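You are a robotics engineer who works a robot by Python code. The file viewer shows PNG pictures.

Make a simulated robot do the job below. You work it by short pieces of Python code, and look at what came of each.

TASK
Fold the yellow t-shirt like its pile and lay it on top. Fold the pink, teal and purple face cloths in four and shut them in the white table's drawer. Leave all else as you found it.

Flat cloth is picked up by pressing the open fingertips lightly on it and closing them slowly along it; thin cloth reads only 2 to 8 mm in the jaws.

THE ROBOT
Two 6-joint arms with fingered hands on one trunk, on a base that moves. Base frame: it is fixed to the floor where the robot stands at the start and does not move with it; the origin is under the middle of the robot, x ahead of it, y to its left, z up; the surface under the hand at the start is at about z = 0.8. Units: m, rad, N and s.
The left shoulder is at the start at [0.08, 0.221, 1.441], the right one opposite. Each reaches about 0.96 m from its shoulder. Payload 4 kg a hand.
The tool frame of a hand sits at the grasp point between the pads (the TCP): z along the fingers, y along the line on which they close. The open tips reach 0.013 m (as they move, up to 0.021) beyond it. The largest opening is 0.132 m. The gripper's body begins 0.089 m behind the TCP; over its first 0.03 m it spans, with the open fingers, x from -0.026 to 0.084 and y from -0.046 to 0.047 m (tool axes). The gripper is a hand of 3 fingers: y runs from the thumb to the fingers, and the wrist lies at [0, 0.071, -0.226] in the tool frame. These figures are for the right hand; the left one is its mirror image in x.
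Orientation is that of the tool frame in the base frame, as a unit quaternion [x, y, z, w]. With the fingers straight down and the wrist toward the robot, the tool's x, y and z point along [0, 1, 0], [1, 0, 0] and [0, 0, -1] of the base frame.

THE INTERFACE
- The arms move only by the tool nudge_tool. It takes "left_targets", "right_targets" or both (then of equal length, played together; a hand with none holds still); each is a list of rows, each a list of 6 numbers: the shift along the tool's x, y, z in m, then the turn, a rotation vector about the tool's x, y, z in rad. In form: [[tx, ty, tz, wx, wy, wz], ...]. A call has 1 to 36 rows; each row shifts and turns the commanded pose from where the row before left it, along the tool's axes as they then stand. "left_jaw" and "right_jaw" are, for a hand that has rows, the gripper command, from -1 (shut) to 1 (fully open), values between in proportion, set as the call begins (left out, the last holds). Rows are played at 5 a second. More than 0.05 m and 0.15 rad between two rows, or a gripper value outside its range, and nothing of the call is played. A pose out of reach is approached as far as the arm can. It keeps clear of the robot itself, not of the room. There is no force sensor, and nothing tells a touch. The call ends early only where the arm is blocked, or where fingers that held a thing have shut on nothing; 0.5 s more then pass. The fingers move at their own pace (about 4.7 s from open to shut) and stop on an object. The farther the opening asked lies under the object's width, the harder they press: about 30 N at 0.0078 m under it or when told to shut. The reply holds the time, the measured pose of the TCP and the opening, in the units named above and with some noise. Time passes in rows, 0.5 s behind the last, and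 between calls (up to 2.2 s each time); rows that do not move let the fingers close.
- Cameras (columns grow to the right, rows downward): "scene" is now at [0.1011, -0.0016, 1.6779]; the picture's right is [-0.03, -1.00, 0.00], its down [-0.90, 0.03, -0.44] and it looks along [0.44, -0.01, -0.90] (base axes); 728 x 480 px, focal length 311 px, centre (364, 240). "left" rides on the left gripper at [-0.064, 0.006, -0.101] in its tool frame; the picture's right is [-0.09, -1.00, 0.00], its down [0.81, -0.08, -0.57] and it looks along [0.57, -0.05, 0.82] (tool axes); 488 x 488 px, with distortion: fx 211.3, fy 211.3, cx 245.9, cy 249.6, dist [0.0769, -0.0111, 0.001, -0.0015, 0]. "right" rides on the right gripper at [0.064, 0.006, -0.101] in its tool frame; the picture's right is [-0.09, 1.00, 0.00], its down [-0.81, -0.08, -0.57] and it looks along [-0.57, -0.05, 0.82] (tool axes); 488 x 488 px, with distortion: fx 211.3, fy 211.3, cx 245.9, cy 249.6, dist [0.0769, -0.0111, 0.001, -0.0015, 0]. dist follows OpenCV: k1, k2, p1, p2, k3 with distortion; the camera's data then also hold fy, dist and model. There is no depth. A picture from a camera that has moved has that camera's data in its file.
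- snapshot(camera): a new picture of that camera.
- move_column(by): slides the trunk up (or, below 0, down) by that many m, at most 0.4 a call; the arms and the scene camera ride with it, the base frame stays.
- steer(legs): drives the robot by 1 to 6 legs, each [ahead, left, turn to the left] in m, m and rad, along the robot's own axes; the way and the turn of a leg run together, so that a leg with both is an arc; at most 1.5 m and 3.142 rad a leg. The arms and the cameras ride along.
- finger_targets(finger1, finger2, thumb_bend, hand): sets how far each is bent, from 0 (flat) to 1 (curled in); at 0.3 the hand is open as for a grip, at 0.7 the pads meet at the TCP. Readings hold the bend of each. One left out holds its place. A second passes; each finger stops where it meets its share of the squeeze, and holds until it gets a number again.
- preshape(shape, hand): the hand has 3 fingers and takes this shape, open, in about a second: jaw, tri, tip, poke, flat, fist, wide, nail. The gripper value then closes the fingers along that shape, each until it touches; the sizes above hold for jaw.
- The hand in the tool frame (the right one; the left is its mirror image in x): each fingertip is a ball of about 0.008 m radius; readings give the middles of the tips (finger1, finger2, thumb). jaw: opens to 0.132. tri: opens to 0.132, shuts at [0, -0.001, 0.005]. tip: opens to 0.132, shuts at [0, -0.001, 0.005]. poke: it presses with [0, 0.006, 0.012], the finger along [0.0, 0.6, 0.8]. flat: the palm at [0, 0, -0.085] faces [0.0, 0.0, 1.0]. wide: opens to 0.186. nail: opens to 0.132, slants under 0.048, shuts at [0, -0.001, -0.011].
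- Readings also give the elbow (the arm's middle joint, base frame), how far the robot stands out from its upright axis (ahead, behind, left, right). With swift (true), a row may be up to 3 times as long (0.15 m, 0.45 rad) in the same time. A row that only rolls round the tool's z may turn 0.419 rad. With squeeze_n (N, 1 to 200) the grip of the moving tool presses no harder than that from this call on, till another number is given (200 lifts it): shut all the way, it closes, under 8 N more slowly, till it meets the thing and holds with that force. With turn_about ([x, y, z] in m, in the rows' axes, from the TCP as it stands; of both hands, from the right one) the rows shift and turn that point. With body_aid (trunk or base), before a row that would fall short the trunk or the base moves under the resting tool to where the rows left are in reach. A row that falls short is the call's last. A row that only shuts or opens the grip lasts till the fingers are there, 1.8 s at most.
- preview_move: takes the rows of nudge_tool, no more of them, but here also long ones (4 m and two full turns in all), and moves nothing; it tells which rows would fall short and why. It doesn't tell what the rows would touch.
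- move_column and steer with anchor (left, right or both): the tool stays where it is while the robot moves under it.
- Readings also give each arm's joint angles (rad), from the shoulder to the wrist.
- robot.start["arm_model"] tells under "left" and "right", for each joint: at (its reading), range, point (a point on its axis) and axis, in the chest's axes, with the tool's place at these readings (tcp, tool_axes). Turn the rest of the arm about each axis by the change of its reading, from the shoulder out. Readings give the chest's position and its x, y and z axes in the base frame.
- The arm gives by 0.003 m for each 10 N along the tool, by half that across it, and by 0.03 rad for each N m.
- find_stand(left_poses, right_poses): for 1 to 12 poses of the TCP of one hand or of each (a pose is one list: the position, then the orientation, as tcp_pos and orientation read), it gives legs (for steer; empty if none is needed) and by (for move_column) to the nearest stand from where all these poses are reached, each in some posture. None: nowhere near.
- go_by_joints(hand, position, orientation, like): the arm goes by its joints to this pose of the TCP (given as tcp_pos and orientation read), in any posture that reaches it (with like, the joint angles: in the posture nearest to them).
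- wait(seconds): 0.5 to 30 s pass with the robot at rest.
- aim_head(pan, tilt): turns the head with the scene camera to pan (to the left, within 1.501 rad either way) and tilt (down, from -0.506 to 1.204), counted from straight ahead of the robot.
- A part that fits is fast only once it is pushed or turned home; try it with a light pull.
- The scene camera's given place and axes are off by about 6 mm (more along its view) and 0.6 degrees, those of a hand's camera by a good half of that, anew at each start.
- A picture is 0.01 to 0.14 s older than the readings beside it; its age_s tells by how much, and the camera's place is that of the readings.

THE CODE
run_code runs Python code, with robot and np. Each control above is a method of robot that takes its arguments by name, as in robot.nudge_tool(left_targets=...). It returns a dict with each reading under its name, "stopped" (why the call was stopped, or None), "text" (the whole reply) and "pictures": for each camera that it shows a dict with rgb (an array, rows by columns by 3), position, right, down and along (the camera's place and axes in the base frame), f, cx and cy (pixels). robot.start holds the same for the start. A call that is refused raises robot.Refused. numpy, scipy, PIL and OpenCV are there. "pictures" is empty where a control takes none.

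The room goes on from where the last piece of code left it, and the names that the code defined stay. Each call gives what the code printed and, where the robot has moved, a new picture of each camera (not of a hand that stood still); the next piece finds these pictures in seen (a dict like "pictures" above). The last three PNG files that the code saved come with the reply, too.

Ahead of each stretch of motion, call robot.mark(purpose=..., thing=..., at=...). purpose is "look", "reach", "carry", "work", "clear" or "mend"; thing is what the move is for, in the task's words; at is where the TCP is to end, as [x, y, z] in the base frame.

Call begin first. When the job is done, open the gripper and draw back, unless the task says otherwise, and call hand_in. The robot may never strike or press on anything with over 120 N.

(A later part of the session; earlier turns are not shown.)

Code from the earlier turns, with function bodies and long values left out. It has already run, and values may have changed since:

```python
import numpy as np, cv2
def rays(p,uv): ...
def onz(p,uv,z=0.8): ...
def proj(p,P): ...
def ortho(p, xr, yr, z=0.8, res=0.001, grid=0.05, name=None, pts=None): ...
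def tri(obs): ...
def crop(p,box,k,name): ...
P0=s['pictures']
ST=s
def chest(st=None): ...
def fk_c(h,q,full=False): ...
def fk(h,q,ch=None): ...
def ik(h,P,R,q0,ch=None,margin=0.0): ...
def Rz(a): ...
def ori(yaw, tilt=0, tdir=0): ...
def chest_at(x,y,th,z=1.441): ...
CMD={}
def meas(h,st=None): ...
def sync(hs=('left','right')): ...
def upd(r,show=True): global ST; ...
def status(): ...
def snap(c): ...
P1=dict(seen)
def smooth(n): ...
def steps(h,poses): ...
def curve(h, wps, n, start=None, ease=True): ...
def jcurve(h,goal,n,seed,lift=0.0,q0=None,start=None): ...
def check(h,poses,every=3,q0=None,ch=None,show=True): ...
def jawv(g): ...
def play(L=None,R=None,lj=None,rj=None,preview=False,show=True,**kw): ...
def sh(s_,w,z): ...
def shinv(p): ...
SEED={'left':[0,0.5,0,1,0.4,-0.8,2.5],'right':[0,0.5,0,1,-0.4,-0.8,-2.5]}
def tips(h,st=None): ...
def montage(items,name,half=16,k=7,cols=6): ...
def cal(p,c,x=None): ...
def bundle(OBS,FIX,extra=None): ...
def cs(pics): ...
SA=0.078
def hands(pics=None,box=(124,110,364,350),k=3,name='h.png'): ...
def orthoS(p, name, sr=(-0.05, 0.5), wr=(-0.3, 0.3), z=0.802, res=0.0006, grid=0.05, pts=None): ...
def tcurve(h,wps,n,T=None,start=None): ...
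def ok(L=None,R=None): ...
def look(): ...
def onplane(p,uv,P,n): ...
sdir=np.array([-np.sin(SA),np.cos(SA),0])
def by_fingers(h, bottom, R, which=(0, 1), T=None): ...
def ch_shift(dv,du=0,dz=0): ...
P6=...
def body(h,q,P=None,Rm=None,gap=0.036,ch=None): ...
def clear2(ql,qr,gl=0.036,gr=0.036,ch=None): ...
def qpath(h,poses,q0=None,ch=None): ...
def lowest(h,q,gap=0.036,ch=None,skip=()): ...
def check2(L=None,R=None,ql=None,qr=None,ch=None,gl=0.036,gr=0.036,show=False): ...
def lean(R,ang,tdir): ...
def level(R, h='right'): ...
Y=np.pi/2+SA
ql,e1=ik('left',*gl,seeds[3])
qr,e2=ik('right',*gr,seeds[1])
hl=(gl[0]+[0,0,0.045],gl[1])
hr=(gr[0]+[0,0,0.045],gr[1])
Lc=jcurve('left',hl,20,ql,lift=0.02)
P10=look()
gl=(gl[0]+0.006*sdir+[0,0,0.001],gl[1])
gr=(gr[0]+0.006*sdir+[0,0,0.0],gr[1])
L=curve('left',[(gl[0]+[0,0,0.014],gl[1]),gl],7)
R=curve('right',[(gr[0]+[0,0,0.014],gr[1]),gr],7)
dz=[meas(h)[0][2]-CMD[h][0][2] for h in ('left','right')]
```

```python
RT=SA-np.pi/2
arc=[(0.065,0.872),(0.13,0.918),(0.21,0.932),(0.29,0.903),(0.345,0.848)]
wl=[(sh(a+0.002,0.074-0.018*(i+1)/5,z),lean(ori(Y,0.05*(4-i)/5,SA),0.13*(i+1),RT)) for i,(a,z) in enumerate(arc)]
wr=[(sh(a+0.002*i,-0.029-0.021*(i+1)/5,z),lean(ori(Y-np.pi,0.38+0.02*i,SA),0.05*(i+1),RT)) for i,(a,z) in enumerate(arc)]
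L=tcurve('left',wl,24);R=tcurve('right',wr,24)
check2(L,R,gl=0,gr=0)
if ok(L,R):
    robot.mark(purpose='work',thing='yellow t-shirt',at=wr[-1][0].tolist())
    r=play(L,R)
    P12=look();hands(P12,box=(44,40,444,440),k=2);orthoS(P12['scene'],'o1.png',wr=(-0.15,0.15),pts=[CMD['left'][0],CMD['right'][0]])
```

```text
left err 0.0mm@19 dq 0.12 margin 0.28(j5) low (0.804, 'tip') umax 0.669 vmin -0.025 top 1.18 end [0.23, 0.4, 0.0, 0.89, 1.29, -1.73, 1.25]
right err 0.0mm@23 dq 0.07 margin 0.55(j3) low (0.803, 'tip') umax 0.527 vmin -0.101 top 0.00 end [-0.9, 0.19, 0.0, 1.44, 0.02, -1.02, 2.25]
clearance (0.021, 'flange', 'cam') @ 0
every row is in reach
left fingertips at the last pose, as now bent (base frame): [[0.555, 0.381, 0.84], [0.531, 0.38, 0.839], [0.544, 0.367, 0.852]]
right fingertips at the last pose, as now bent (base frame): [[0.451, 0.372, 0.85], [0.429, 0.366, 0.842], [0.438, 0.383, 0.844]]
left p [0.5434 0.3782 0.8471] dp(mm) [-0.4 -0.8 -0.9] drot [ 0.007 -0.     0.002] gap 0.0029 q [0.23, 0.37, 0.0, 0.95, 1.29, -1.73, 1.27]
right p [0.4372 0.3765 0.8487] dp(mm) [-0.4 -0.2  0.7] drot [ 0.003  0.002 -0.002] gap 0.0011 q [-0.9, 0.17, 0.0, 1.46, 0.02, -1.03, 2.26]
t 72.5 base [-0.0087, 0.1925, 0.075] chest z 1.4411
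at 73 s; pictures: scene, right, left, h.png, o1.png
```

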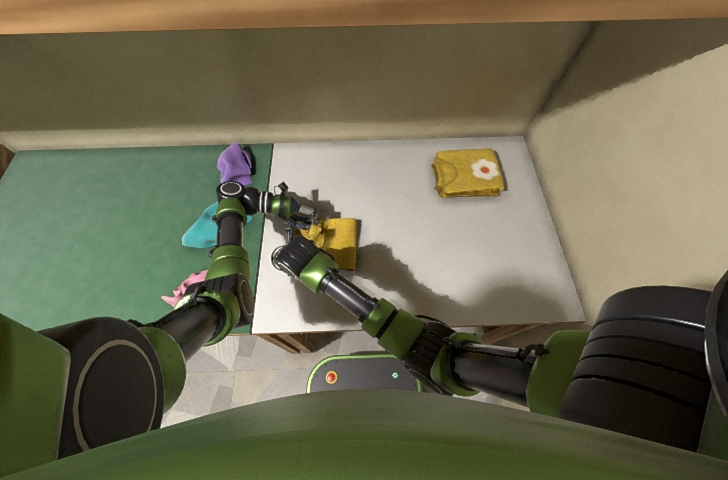

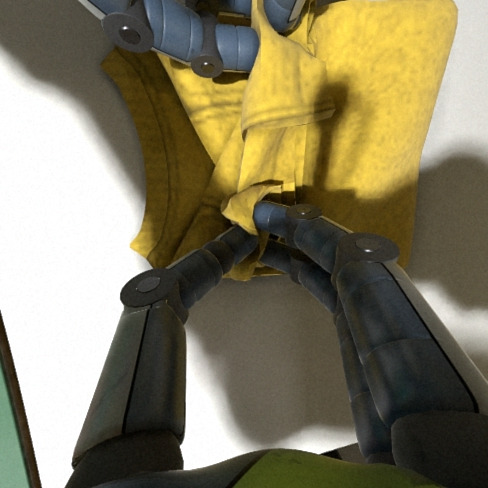

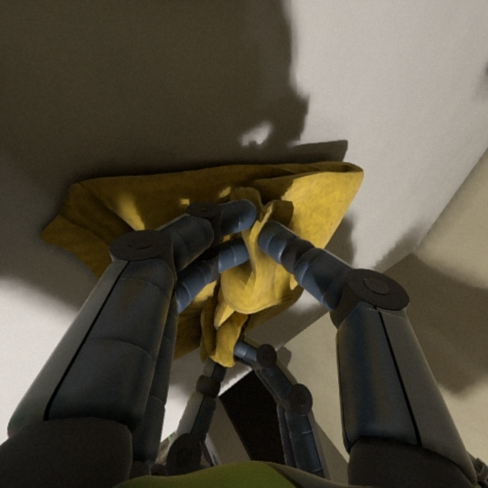

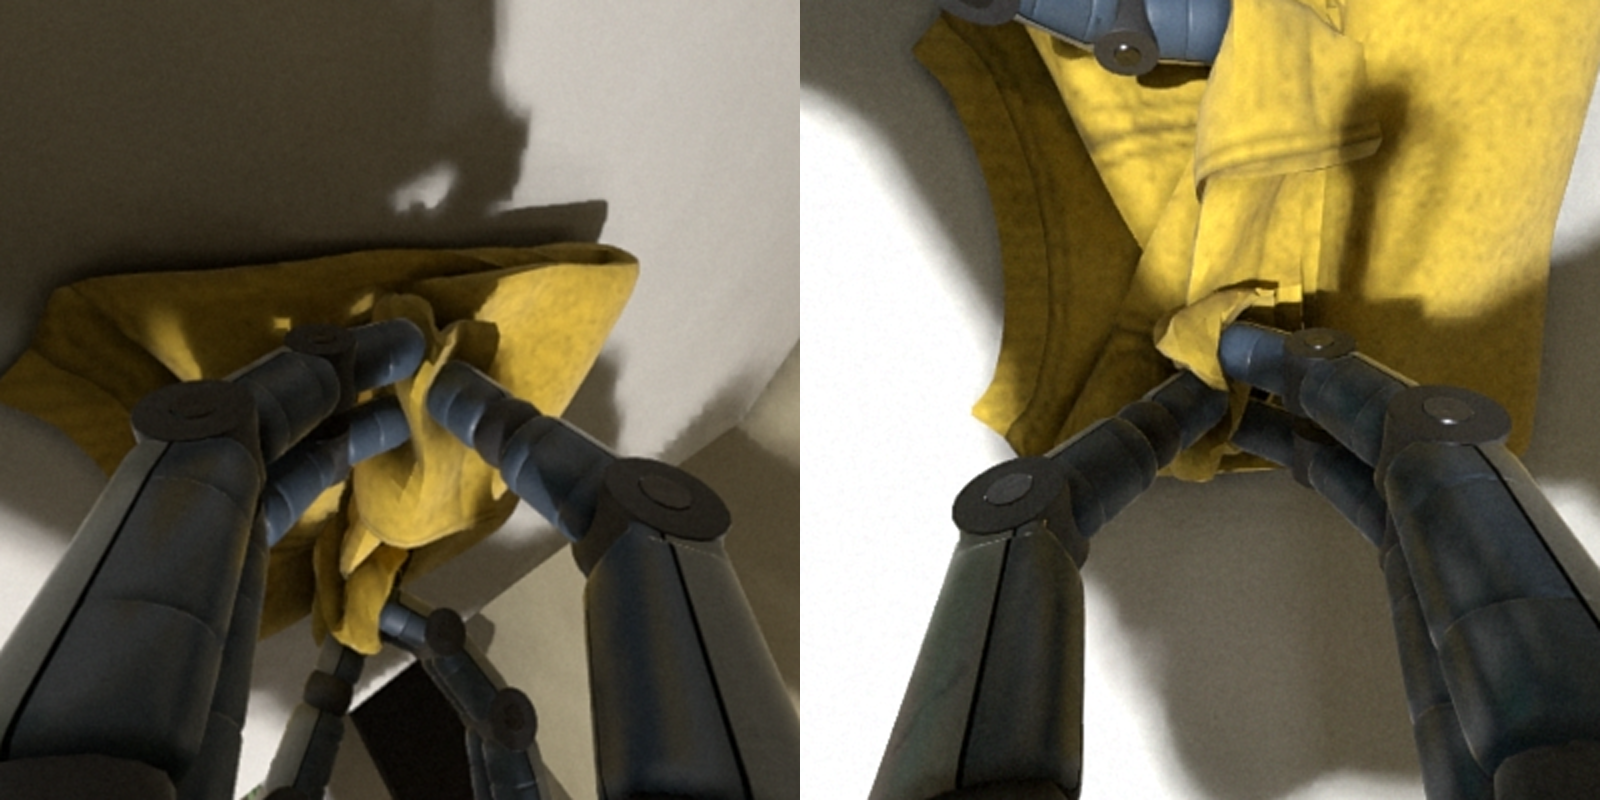

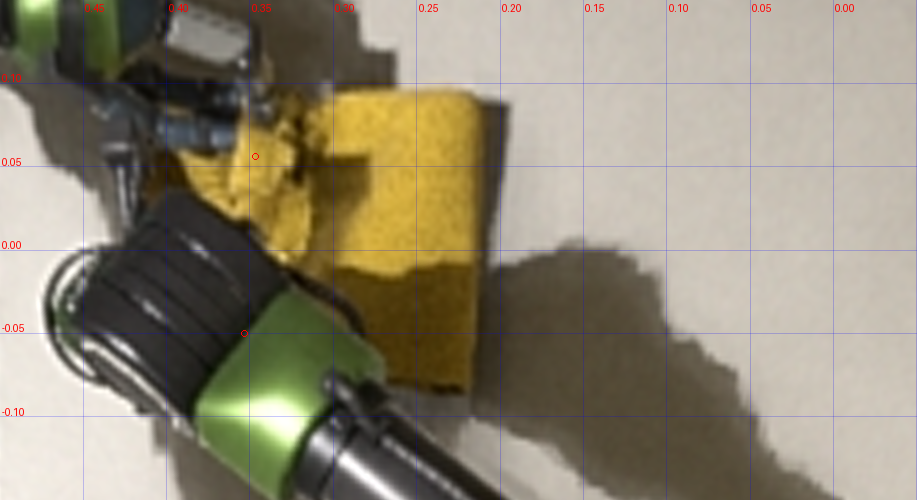

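```python
for uv,z in (((102,62),0.804),((130,246),0.804),((456,3),0.815),((420,170),0.812),((410,265),0.812)):
    print(uv,shinv(onz(P12['right'],[uv],z)[0]))
for uv,z in (((41,236),0.804),((72,185),0.806),((364,172),0.815)):
    print(uv,shinv(onz(P12['left'],[uv],z)[0]))
X,e=tri([(P12['right'],(102,62)),(P12['left'],(41,236))]);print(shinv(X),X[2],e)
# the pile, from the pictures where it is fully seen
sc=P6['scene']
ortho(sc,(0.64,0.92),(-0.30,0.04),z=0.835,res=0.0004,grid=0.02,name='o1.png');
ortho(cal(P1['right'],'right'),(0.64,0.92),(-0.30,0.04),z=0.835,res=0.0004,grid=0.02,name='o2.png');
```

```text
(102, 62) [0.426 0.058]
(130, 246) [ 0.43 -0.05]
(456, 3) [0.192 0.094]
(420, 170) [ 0.206 -0.012]
(410, 265) [ 0.211 -0.089]
(41, 236) [0.429 0.059]
(72, 185) [0.413 0.08 ]
(364, 172) [0.174 0.067]
[0.428 0.059] 0.8032823721264548 [array([-3.3, -0.3]), array([ 4.8, -1.6])]
at 73 s; pictures: o1.png, o2.png
```

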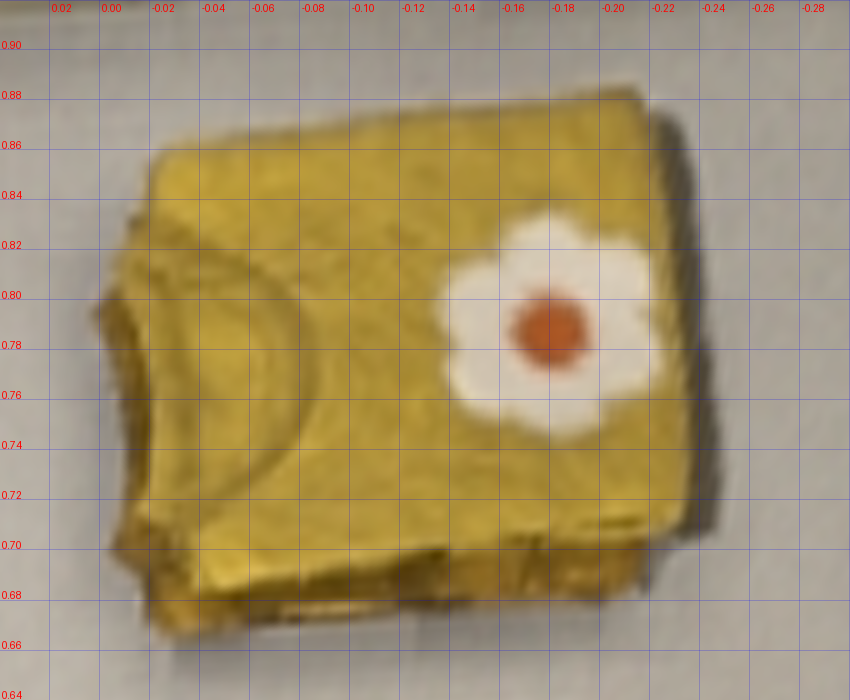

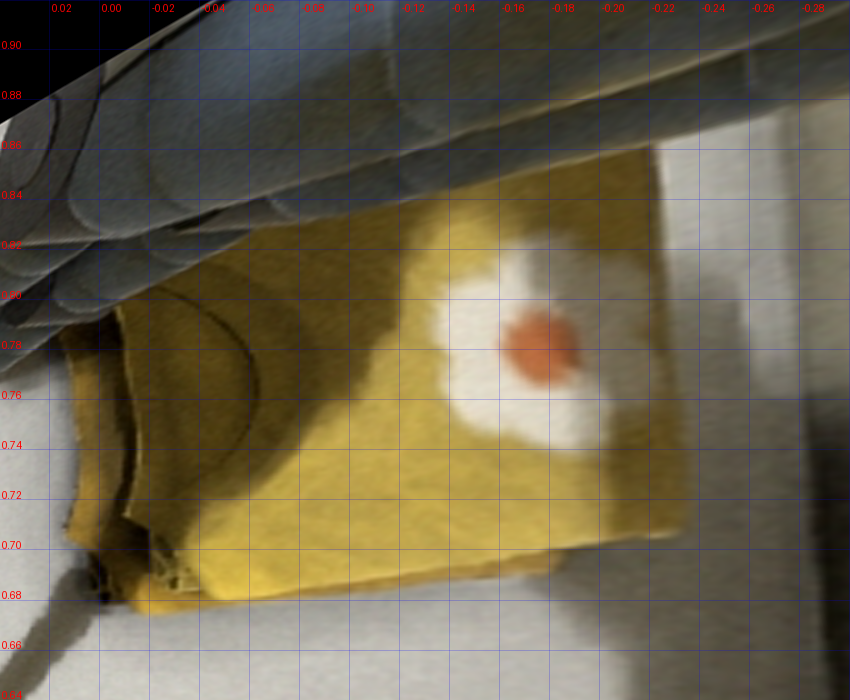

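```python
pl,Rl=CMD['left'];pr,Rr=CMD['right']
wl=[(pl+0.006*sdir+[0,0,0.004],Rl),(pl+0.012*sdir+[0,0,0.016],Rl),(pl-0.004*sdir+[0,0,0.045],lean(Rl,-0.2,RT))]
wr=[(pr+0.006*sdir+[0,0,0.002],Rr),(pr+0.012*sdir+[0,0,0.012],Rr),(pr-0.008*sdir+[0,0,0.04],Rr)]
T=[0.3,0.6,1]
L=tcurve('left',wl,12,T=T);R=tcurve('right',wr,12,T=T)
check2(L,R)
robot.mark(purpose='clear',thing='yellow t-shirt',at=wr[-1][0].tolist())
r=play(L,R,lj=0.036,rj=0.036)
P13=look();hands(P13,box=(44,40,444,440),k=2)
orthoS(P13['right'],'o2.png',sr=(0.18,0.46),wr=(-0.12,0.12),z=0.83,res=0.0003,grid=0.02)
orthoS(P13['left'],'o3.png',sr=(0.18,0.46),wr=(-0.12,0.12),z=0.83,res=0.0003,grid=0.02)
```

```text
left err 0.0mm@3 dq 0.09 margin 0.24(j5) low (0.82, 'tip') umax 0.659 vmin 0.291 top 1.12 end [0.16, 0.31, 0.0, 1.28, 1.15, -1.73, 1.52]
right err 0.0mm@4 dq 0.04 margin 0.74(j6) low (0.829, 'tip') umax 0.498 vmin -0.099 top 0.00 end [-0.88, 0.17, 0.0, 1.58, 0.03, -1.15, 2.24]
clearance (0.03, 'fore', 'wrist') @ 8
left p [0.5441 0.3737 0.8926] dp(mm) [ 0.  -1.3 -0.4] drot [-0.004 -0.005  0.001] gap 0.0367 q [0.16, 0.3, 0.0, 1.31, 1.15, -1.73, 1.53]
right p [0.4376 0.3684 0.888 ] dp(mm) [-0.6 -0.4 -0. ] drot [ 0.003  0.002 -0.002] gap 0.0371 q [-0.89, 0.16, 0.0, 1.6, 0.02, -1.15, 2.24]
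t 76.6 base [-0.0087, 0.1925, 0.075] chest z 1.4411
at 77 s; pictures: scene, right, left, h.png, o2.png, o3.png
```

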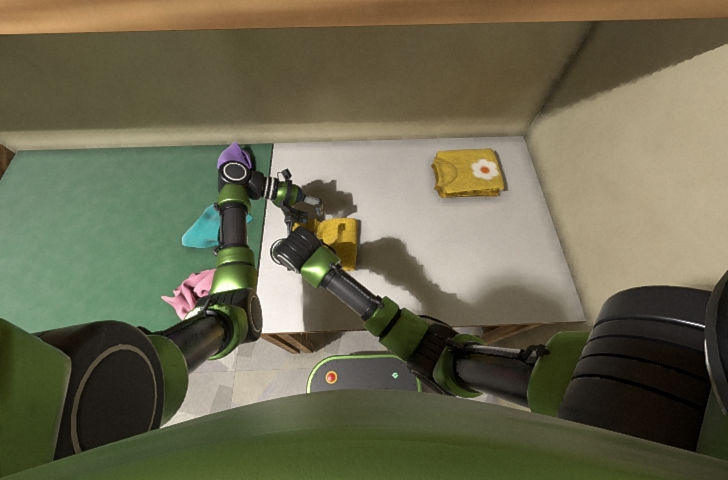

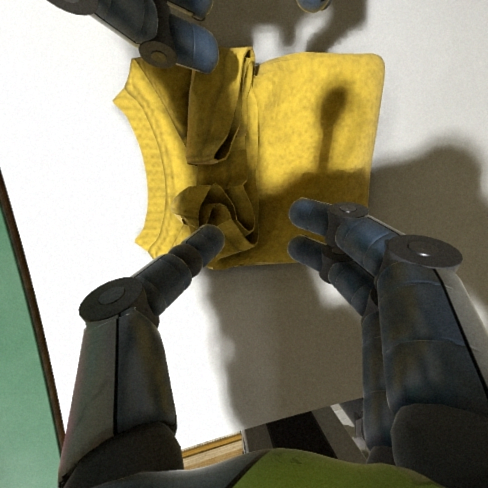

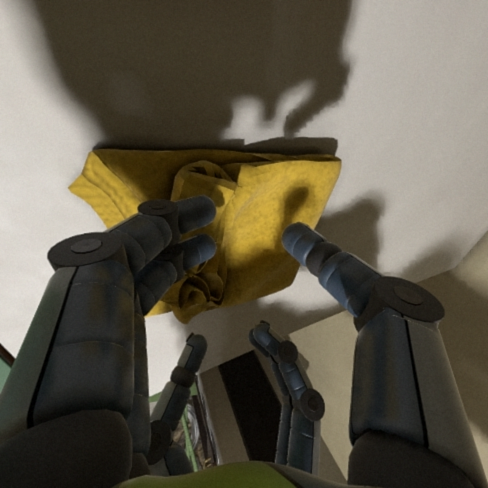

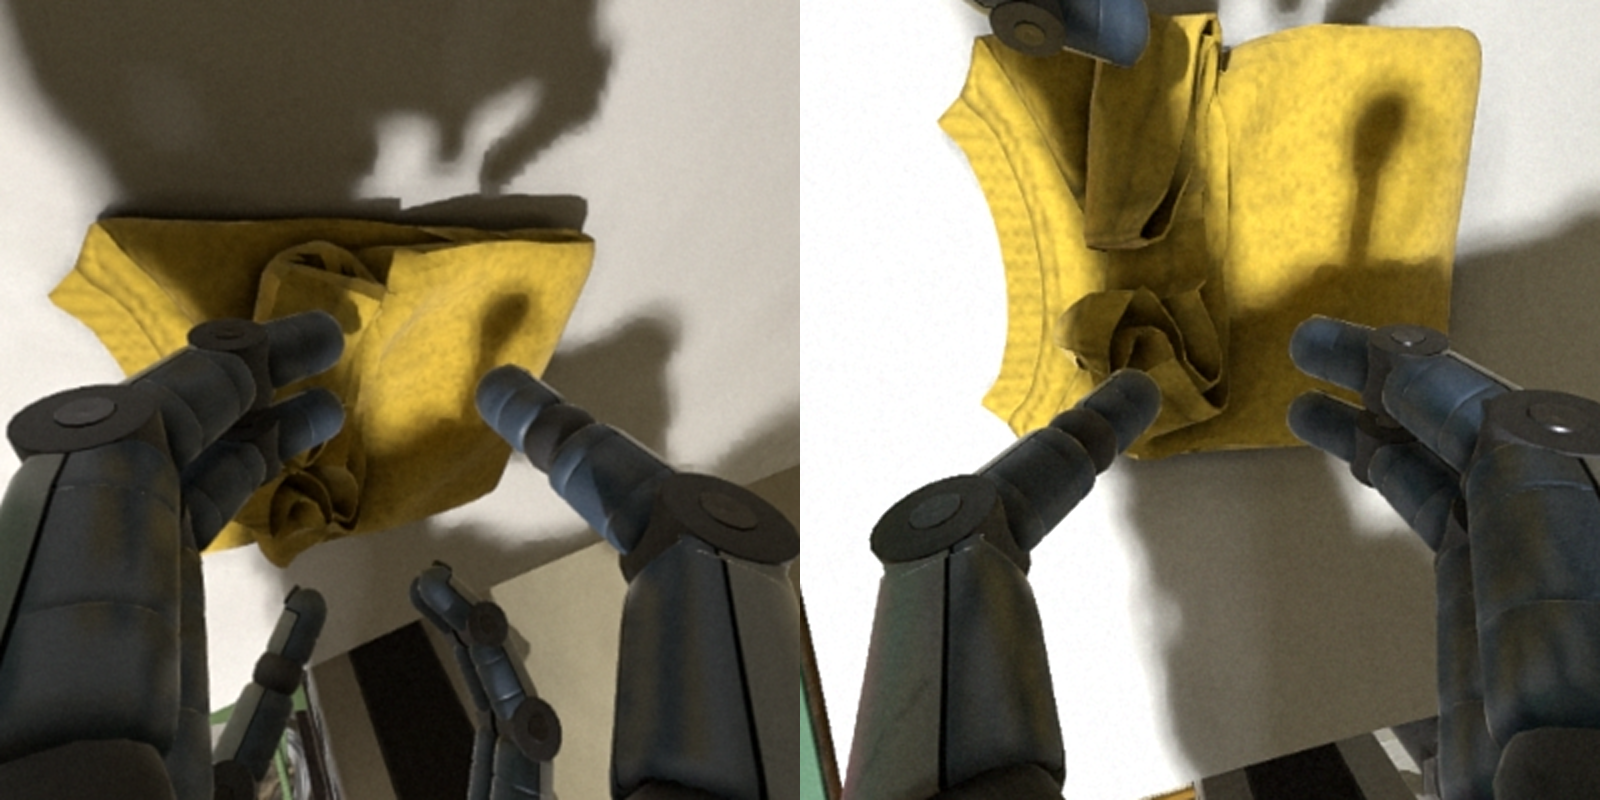

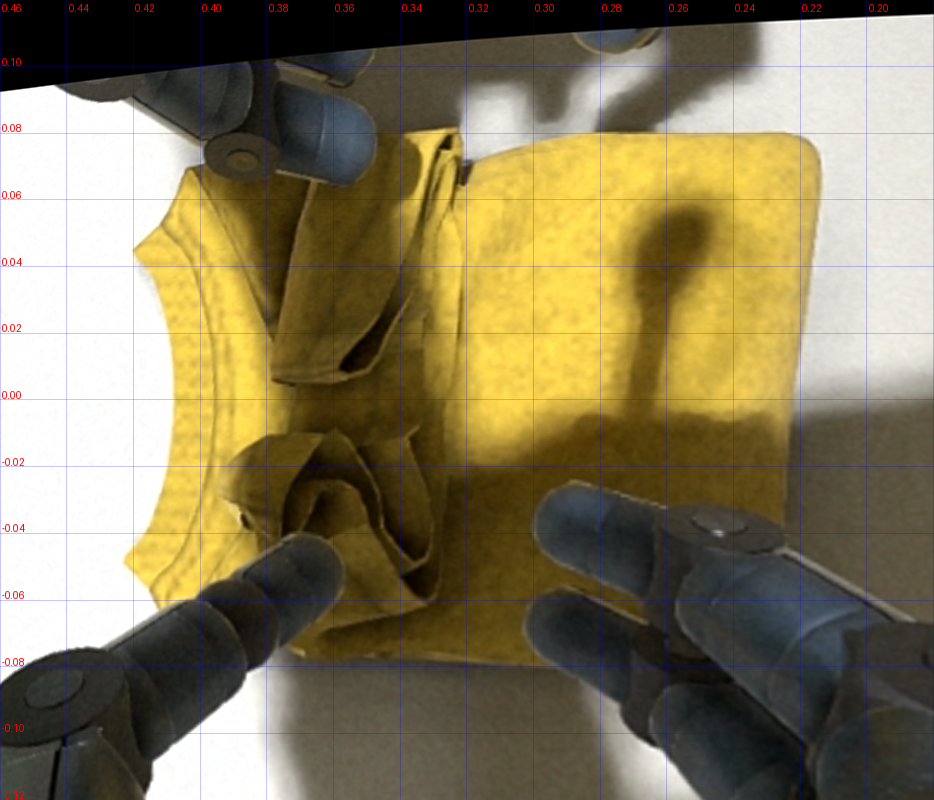

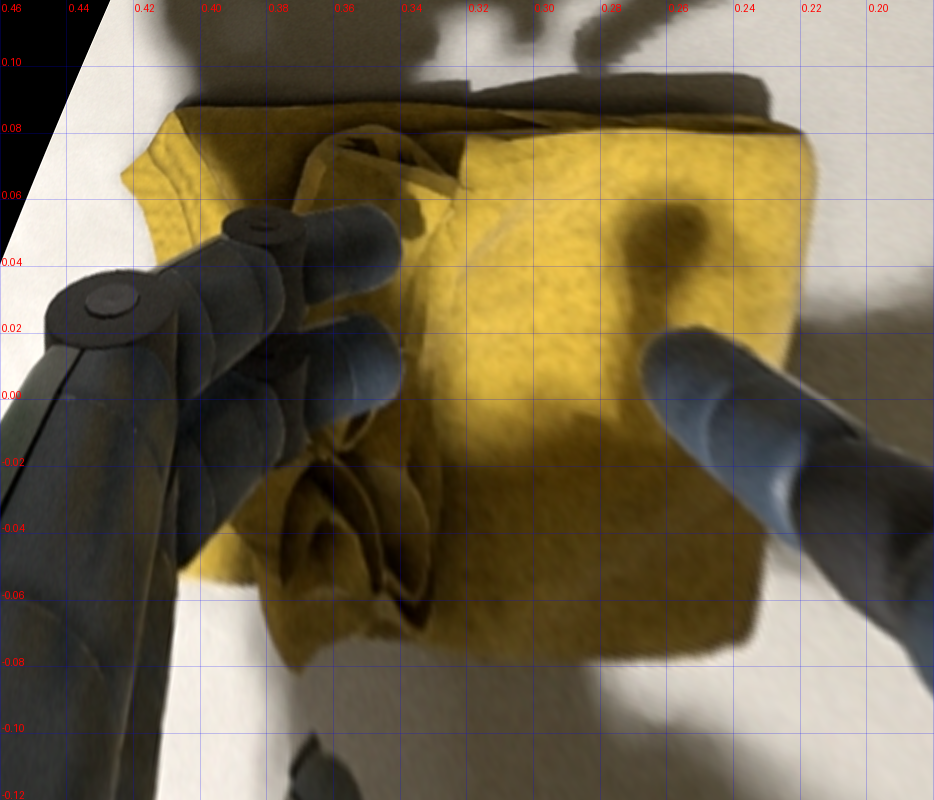

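```python
c0=sh(0.283,0.002,0.825)
for dz in (0.08,0.10,0.12,0.14):
    ch=ch_shift(0,0,dz);q=np.array(SEED['left']);row=[]
    for t in np.linspace(0,1,9):
        yaw=2.85-np.pi*t;P=c0+np.array([-0.06,0.0,0])*t
        q,e=ik('left',P,ori(yaw),q,ch);row.append(f'{e*1000:.0f}:{q[3]:.2f},{q[5]:+.2f},{q[6]:+.1f}')
    print(dz,' | '.join(row))
```

```text
0.08 5:1.34,-0.70,+3.0 | 0:1.34,-0.82,+2.4 | 0:1.31,-1.05,+1.9 | 0:1.24,-1.30,+1.6 | 0:1.16,-1.53,+1.3 | 0:1.08,-1.73,+1.0 | 0:1.02,-1.88,+0.7 | 0:0.99,-1.97,+0.3 | 1:1.01,-2.01,-0.0
0.1 4:1.26,-0.63,+3.0 | 0:1.26,-0.76,+2.4 | 0:1.22,-0.99,+1.9 | 0:1.15,-1.25,+1.5 | 0:1.07,-1.48,+1.2 | 0:0.98,-1.67,+0.9 | 0:0.91,-1.81,+0.6 | 0:0.88,-1.89,+0.3 | 0:0.90,-1.93,-0.0
0.12 3:1.17,-0.56,+3.0 | 0:1.17,-0.70,+2.3 | 0:1.13,-0.94,+1.8 | 0:1.05,-1.19,+1.5 | 0:0.96,-1.42,+1.2 | 0:0.86,-1.60,+0.9 | 0:0.78,-1.73,+0.6 | 0:0.75,-1.81,+0.3 | 0:0.77,-1.84,-0.0
0.14 1:1.07,-0.49,+3.0 | 0:1.07,-0.64,+2.3 | 0:1.02,-0.89,+1.8 | 0:0.94,-1.14,+1.4 | 0:0.83,-1.35,+1.1 | 0:0.72,-1.52,+0.8 | 0:0.61,-1.62,+0.6 | 0:0.56,-1.69,+0.3 | 0:0.59,-1.73,-0.0
at 77 s; pictures: none, as the robot has not moved
```

```python
def col(by,**kw):
    r=robot.move_column(by=by,**kw);old={h:meas(h) for h in CMD};upd(r,False)
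    for h in CMD:
        p,R=meas(h);CMD[h]=(CMD[h][0]+p-old[h][0],R@old[h][1].T@CMD[h][1])
    status();return r
def drive(legs,**kw):
    r=robot.steer(legs=legs,**kw);old={h:meas(h) for h in CMD};upd(r,False)
    for h in CMD:
        p,R=meas(h);D=R@old[h][1].T;CMD[h]=(p+D@(CMD[h][0]-old[h][0]),D@CMD[h][1])
    status()
    if r.get('stopped'): print(r['text'][:400])
    return r
robot.mark(purpose='reach',thing='yellow t-shirt',at=sh(0.275,0.002,0.823).tolist())
col(0.10)
g=(sh(0.275,0.002,0.8225),ori(2.78))
R=curve('right',[(sh(0.03,0.0,0.95),ori(Y-np.pi,0.1,SA))],14)
L=tcurve('left',[(sh(0.33,0.05,0.97),ori(2.0,0.2,RT)),(sh(0.28,0.006,0.885),ori(2.72)),(g[0]+[0,0,0.015],g[1]),g],22,T=[0.3,0.68,0.88,1])
check2(L,R,gl=0.1)
if ok(L,R):
    r=play(L,R,lj=0.104)
    P14=look();orthoS(P14['scene'],'o1.png',wr=(-0.15,0.15),pts=list(tips('left')))
```

```text
left p [0.5441 0.3736 0.992 ] dp(mm) [ 0.  -1.3 -0.4] drot [-0.004 -0.005  0.001] gap 0.0367 q [0.16, 0.29, 0.0, 1.31, 1.14, -1.73, 1.53]
right p [0.4379 0.3685 0.9874] dp(mm) [-0.6 -0.4 -0. ] drot [ 0.003  0.002 -0.002] gap 0.0371 q [-0.89, 0.16, 0.0, 1.6, 0.02, -1.15, 2.24]
t 78.4 base [-0.0087, 0.1925, 0.075] chest z 1.5411
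left err 0.0mm@20 dq 0.17 margin 0.06(j6) low (0.809, 'tip') umax 0.659 vmin 0.220 top 1.24 end [-0.32, 0.07, 0.0, 1.24, 0.14, -0.63, 2.93]
right err 0.0mm@13 dq 0.09 margin 0.38(j5) low (0.936, 'tip') umax 0.590 vmin -0.113 top 1.10 end [0.06, 0.07, 0.0, 1.62, 0.7, -1.63, 1.54]
clearance (0.037, 'fore', 'wrist') @ 0
every row is in reach
left fingertips at the last pose, as now bent (base frame): [[0.476, 0.321, 0.817], [0.467, 0.299, 0.817], [0.521, 0.292, 0.819]]
right fingertips at the last pose, as now bent (base frame): [[0.526, 0.033, 0.947], [0.502, 0.031, 0.945], [0.51, 0.085, 0.947]]
left p [0.4963 0.2996 0.8244] dp(mm) [ 0.8 -3.4  1.9] drot [ 0.001 -0.002 -0.001] gap 0.1033 q [-0.32, 0.06, 0.0, 1.26, 0.13, -0.63, 2.95]
right p [0.5118 0.0582 0.9507] dp(mm) [-0.8 -0.4  0.7] drot [ 0.002 -0.002 -0.002] gap 0.0371 q [0.06, 0.06, 0.0, 1.64, 0.7, -1.63, 1.55]
t 83.9 base [-0.0087, 0.1925, 0.075] chest z 1.5411
at 84 s; pictures: scene, right, left, o1.png
```

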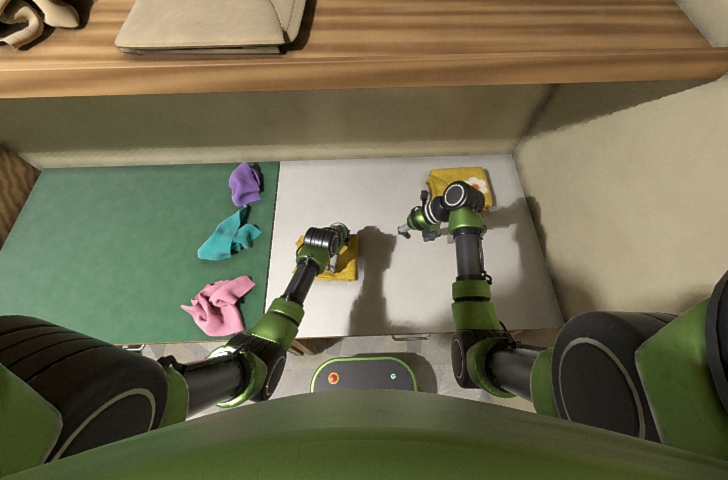

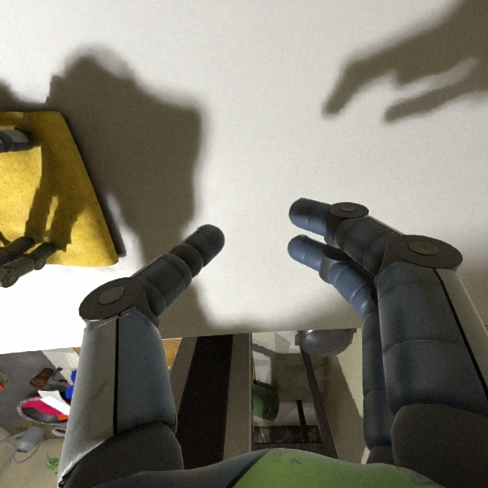

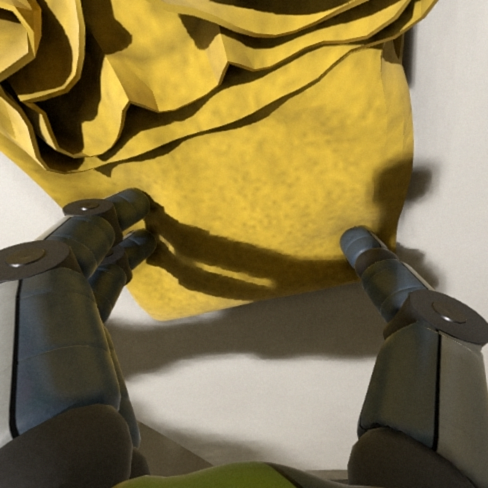

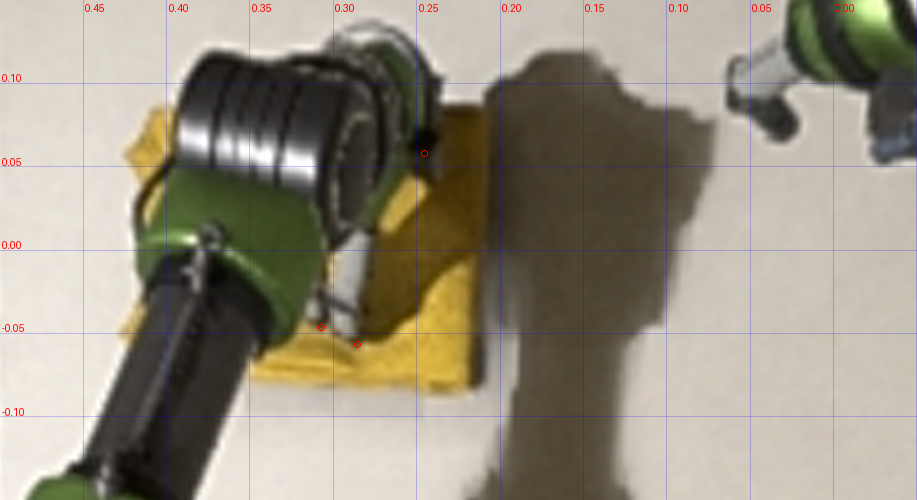

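```python
c0=CMD['left'][0].copy();c1=sh(0.235,-0.055,c0[2])
def turnpath(t0,t1,n):
    return [(c0+(c1-c0)*t,ori(2.78-3.11*t)) for t in t0+(t1-t0)*smooth(n)]
La=turnpath(0,0.25,9);Lb=turnpath(0.25,1,22)
ql,_=check2(La+Lb,None,gl=0.1)
robot.mark(purpose='work',thing='yellow t-shirt',at=c1.tolist())
r=play(La)
P15=look();orthoS(P15['scene'],'o1.png',wr=(-0.2,0.2),pts=list(tips('left')))
```

```text
left err 0.0mm@9 dq 0.19 margin 0.12(j6) low (0.809, 'tip') umax 0.600 vmin 0.135 top 1.11 end [-0.46, 0.43, 0.0, 0.73, 0.03, -1.86, 0.05]
clearance (0.071, 'wrist', 'finger') @ 30
left p [0.4821 0.2888 0.8238] dp(mm) [-0.  -3.1  1.3] drot [-0.001 -0.004  0.004] gap 0.1026 q [-0.24, 0.11, 0.0, 1.2, 0.69, -0.99, 1.87]
right p [0.5118 0.058  0.9511] dp(mm) [-0.8 -0.6  1.1] drot [ 0.002 -0.002 -0.002] gap 0.0371 q [0.06, 0.06, 0.0, 1.65, 0.7, -1.63, 1.55]
t 86.5 base [-0.0087, 0.1926, 0.075] chest z 1.5411
at 87 s; pictures: scene, left, o1.png
```

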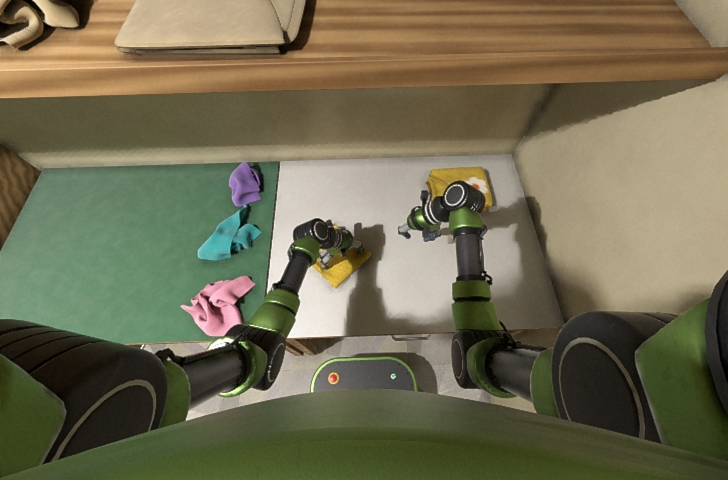

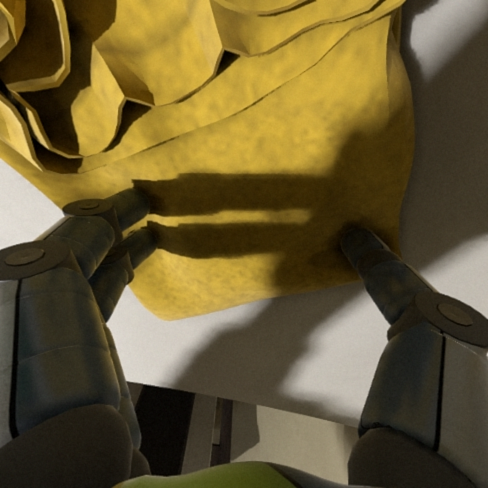

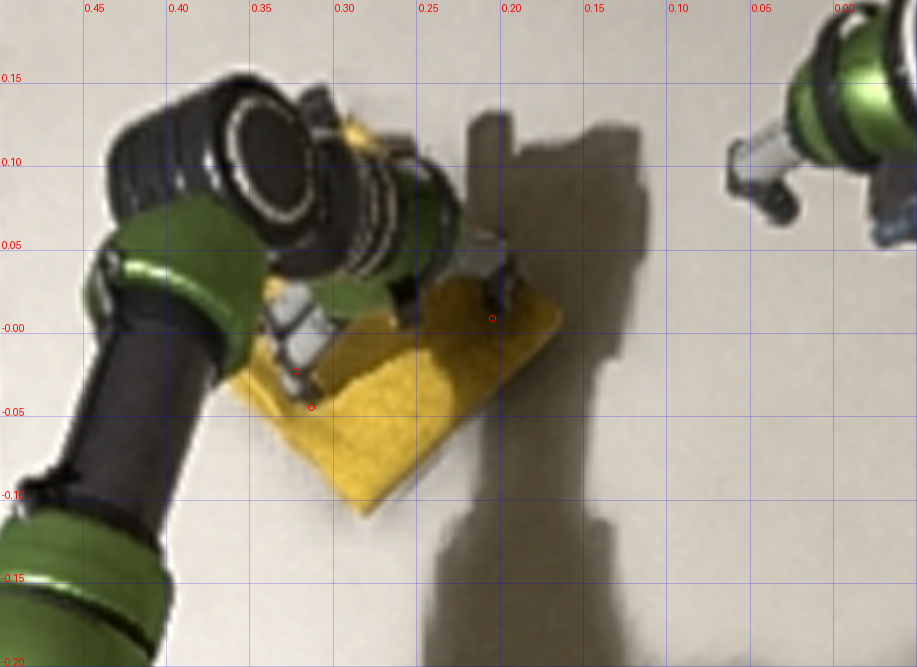

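```python
r=play(Lb,show=False)
robot.mark(purpose='clear',thing='yellow t-shirt',at=(c1+[-0.01,0.02,0.05]).tolist())
L=curve('left',[(c1+[0,0,0.025],CMD['left'][1]),(c1+[-0.005,0.02,0.055],ori(-0.1,0.25))],6)
check2(L,None,gl=0.1)
r=play(L)
P16=look();orthoS(P16['scene'],'o1.png',wr=(-0.2,0.2),pts=list(tips('left')))
orthoS(P16['right'],'o2.png',sr=(0.0,0.36),wr=(-0.2,0.1),z=0.815,res=0.0004,grid=0.02)
orthoS(P16['left'],'o3.png',sr=(0.0,0.36),wr=(-0.2,0.1),z=0.815,res=0.0004,grid=0.02)
```

```text
left err 0.0mm@3 dq 0.17 margin 0.01(j5) low (0.819, 'tip') umax 0.585 vmin 0.135 top 1.15 end [-0.43, 0.12, 0.0, 1.38, 0.1, -1.94, 0.27]
clearance (0.074, 'wrist', 'finger') @ 0
left p [0.4367 0.2772 0.877 ] dp(mm) [-0.1 -1.5 -0.5] drot [-0.001  0.     0.   ] gap 0.1037 q [-0.44, 0.11, 0.0, 1.4, 0.1, -1.95, 0.28]
right p [0.512 0.058 0.951] dp(mm) [-0.6 -0.6  1. ] drot [ 0.002 -0.002 -0.002] gap 0.0371 q [0.06, 0.06, 0.0, 1.65, 0.7, -1.63, 1.55]
t 96.5 base [-0.0087, 0.1925, 0.075] chest z 1.5411
at 96 s; pictures: scene, left, o1.png, o2.png, o3.png
```

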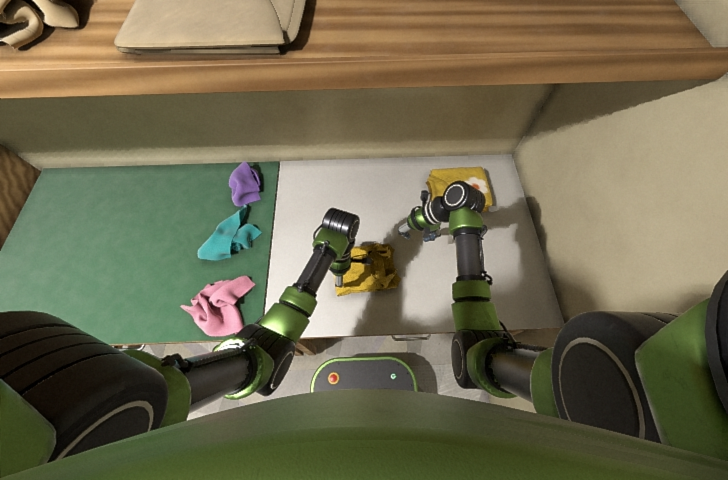

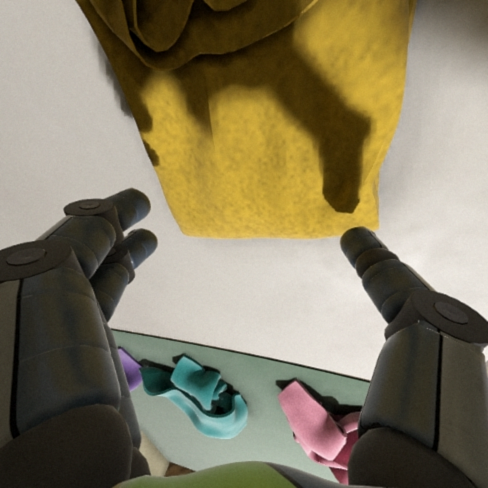

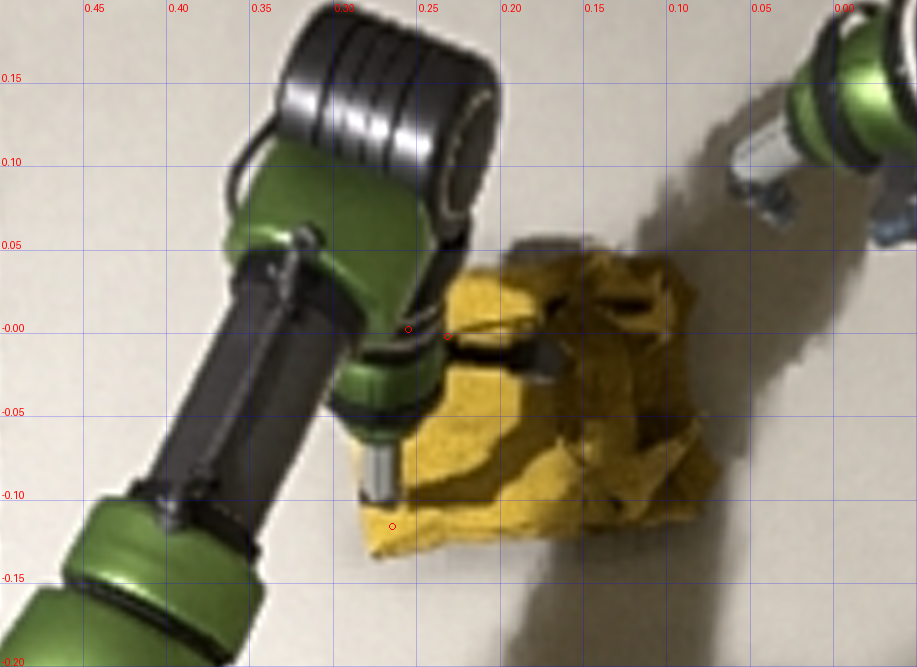

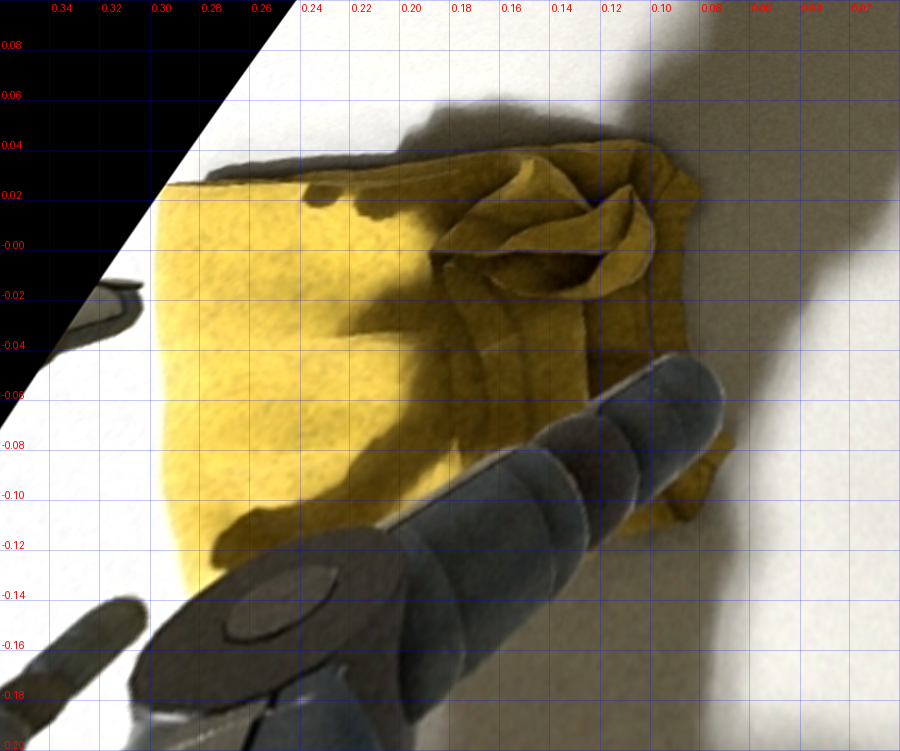

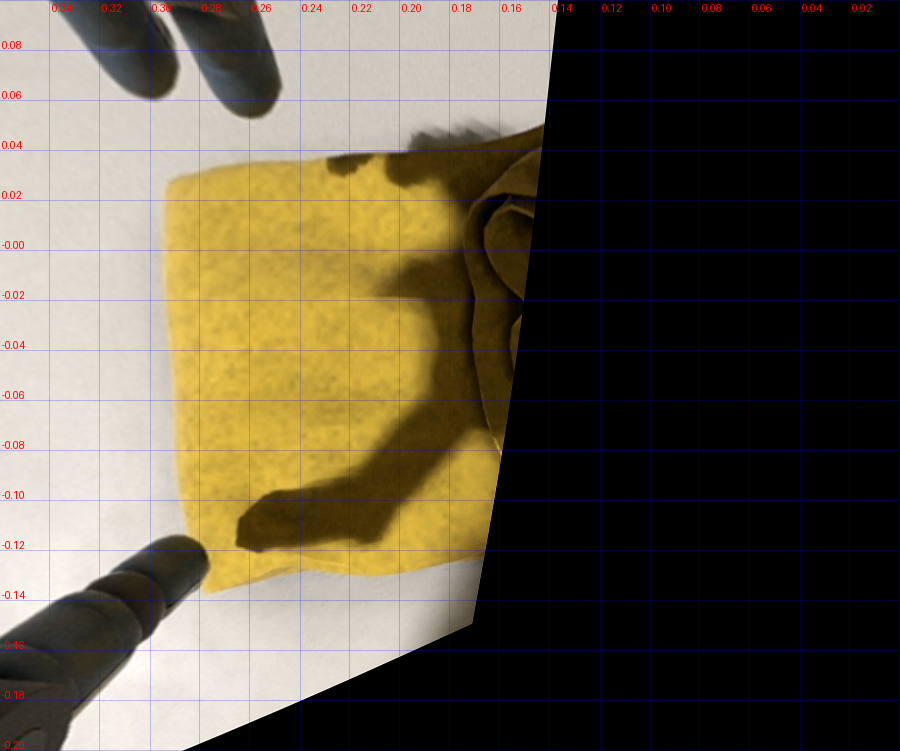

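```python
TA=0.083
def uv_(p): return np.round([p[0]*np.cos(TA)+p[1]*np.sin(TA),-p[0]*np.sin(TA)+p[1]*np.cos(TA),p[2]],3)
def tb(u,v,z): return np.array([u*np.cos(TA)-v*np.sin(TA),u*np.sin(TA)+v*np.cos(TA),z])
a=cal(P1['scene'],'scene');b=P16['scene'];c=cal(P0['scene'],'scene')
crop(b,(300,30,728,180),3,'c1.png');crop(a,(428,0,728,400),3,'c2.png')
for z in (1.36,1.38,1.40,1.42,1.44):
    print(z,uv_(onz(a,[(364,26)],z)[0]),uv_(onz(b,[(364,89)],z)[0]),uv_(onz(c,[(619,3)],z)[0]),uv_(onz(b,[(722,78)],z)[0]))
U=np.array([np.cos(TA),np.sin(TA),0])
print('table back right',uv_(onz(a,[(525,136)],0.8)[0]),'front right',uv_(onz(a,[(585,320)],0.8)[0]))
for uv in ((594,24),(560,78),(528,128)): print(uv,uv_(onplane(a,[uv],U*0.955,U)[0]))
for uv in ((447,345),(455,392)): print(uv,uv_(onz(c,[uv],0.0)[0]))
```

```text
1.36 [0.671 0.172 1.36 ] [0.639 0.17  1.36 ] [ 0.68  -0.546  1.36 ] [ 0.652 -0.558  1.36 ]
1.38 [0.636 0.173 1.38 ] [0.614 0.17  1.38 ] [ 0.644 -0.513  1.38 ] [ 0.626 -0.522  1.38 ]
1.4 [0.601 0.174 1.4  ] [0.588 0.171 1.4  ] [ 0.607 -0.48   1.4  ] [ 0.6   -0.487  1.4  ]
1.42 [0.566 0.176 1.42 ] [0.563 0.172 1.42 ] [ 0.571 -0.447  1.42 ] [ 0.574 -0.452  1.42 ]
1.44 [0.531 0.177 1.44 ] [0.538 0.173 1.44 ] [ 0.535 -0.414  1.44 ] [ 0.548 -0.417  1.44 ]
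table back right [ 0.95  -0.446  0.8  ] front right [ 0.265 -0.439  0.8  ]
(594, 24) [ 0.955 -0.443  1.195]
(560, 78) [ 0.955 -0.443  1.038]
(528, 128) [ 0.955 -0.441  0.835]
(447, 345) [ 0.26  -0.466  0.   ]
(455, 392) [ 0.041 -0.455  0.   ]
at 96 s; pictures: c1.png, c2.png
```

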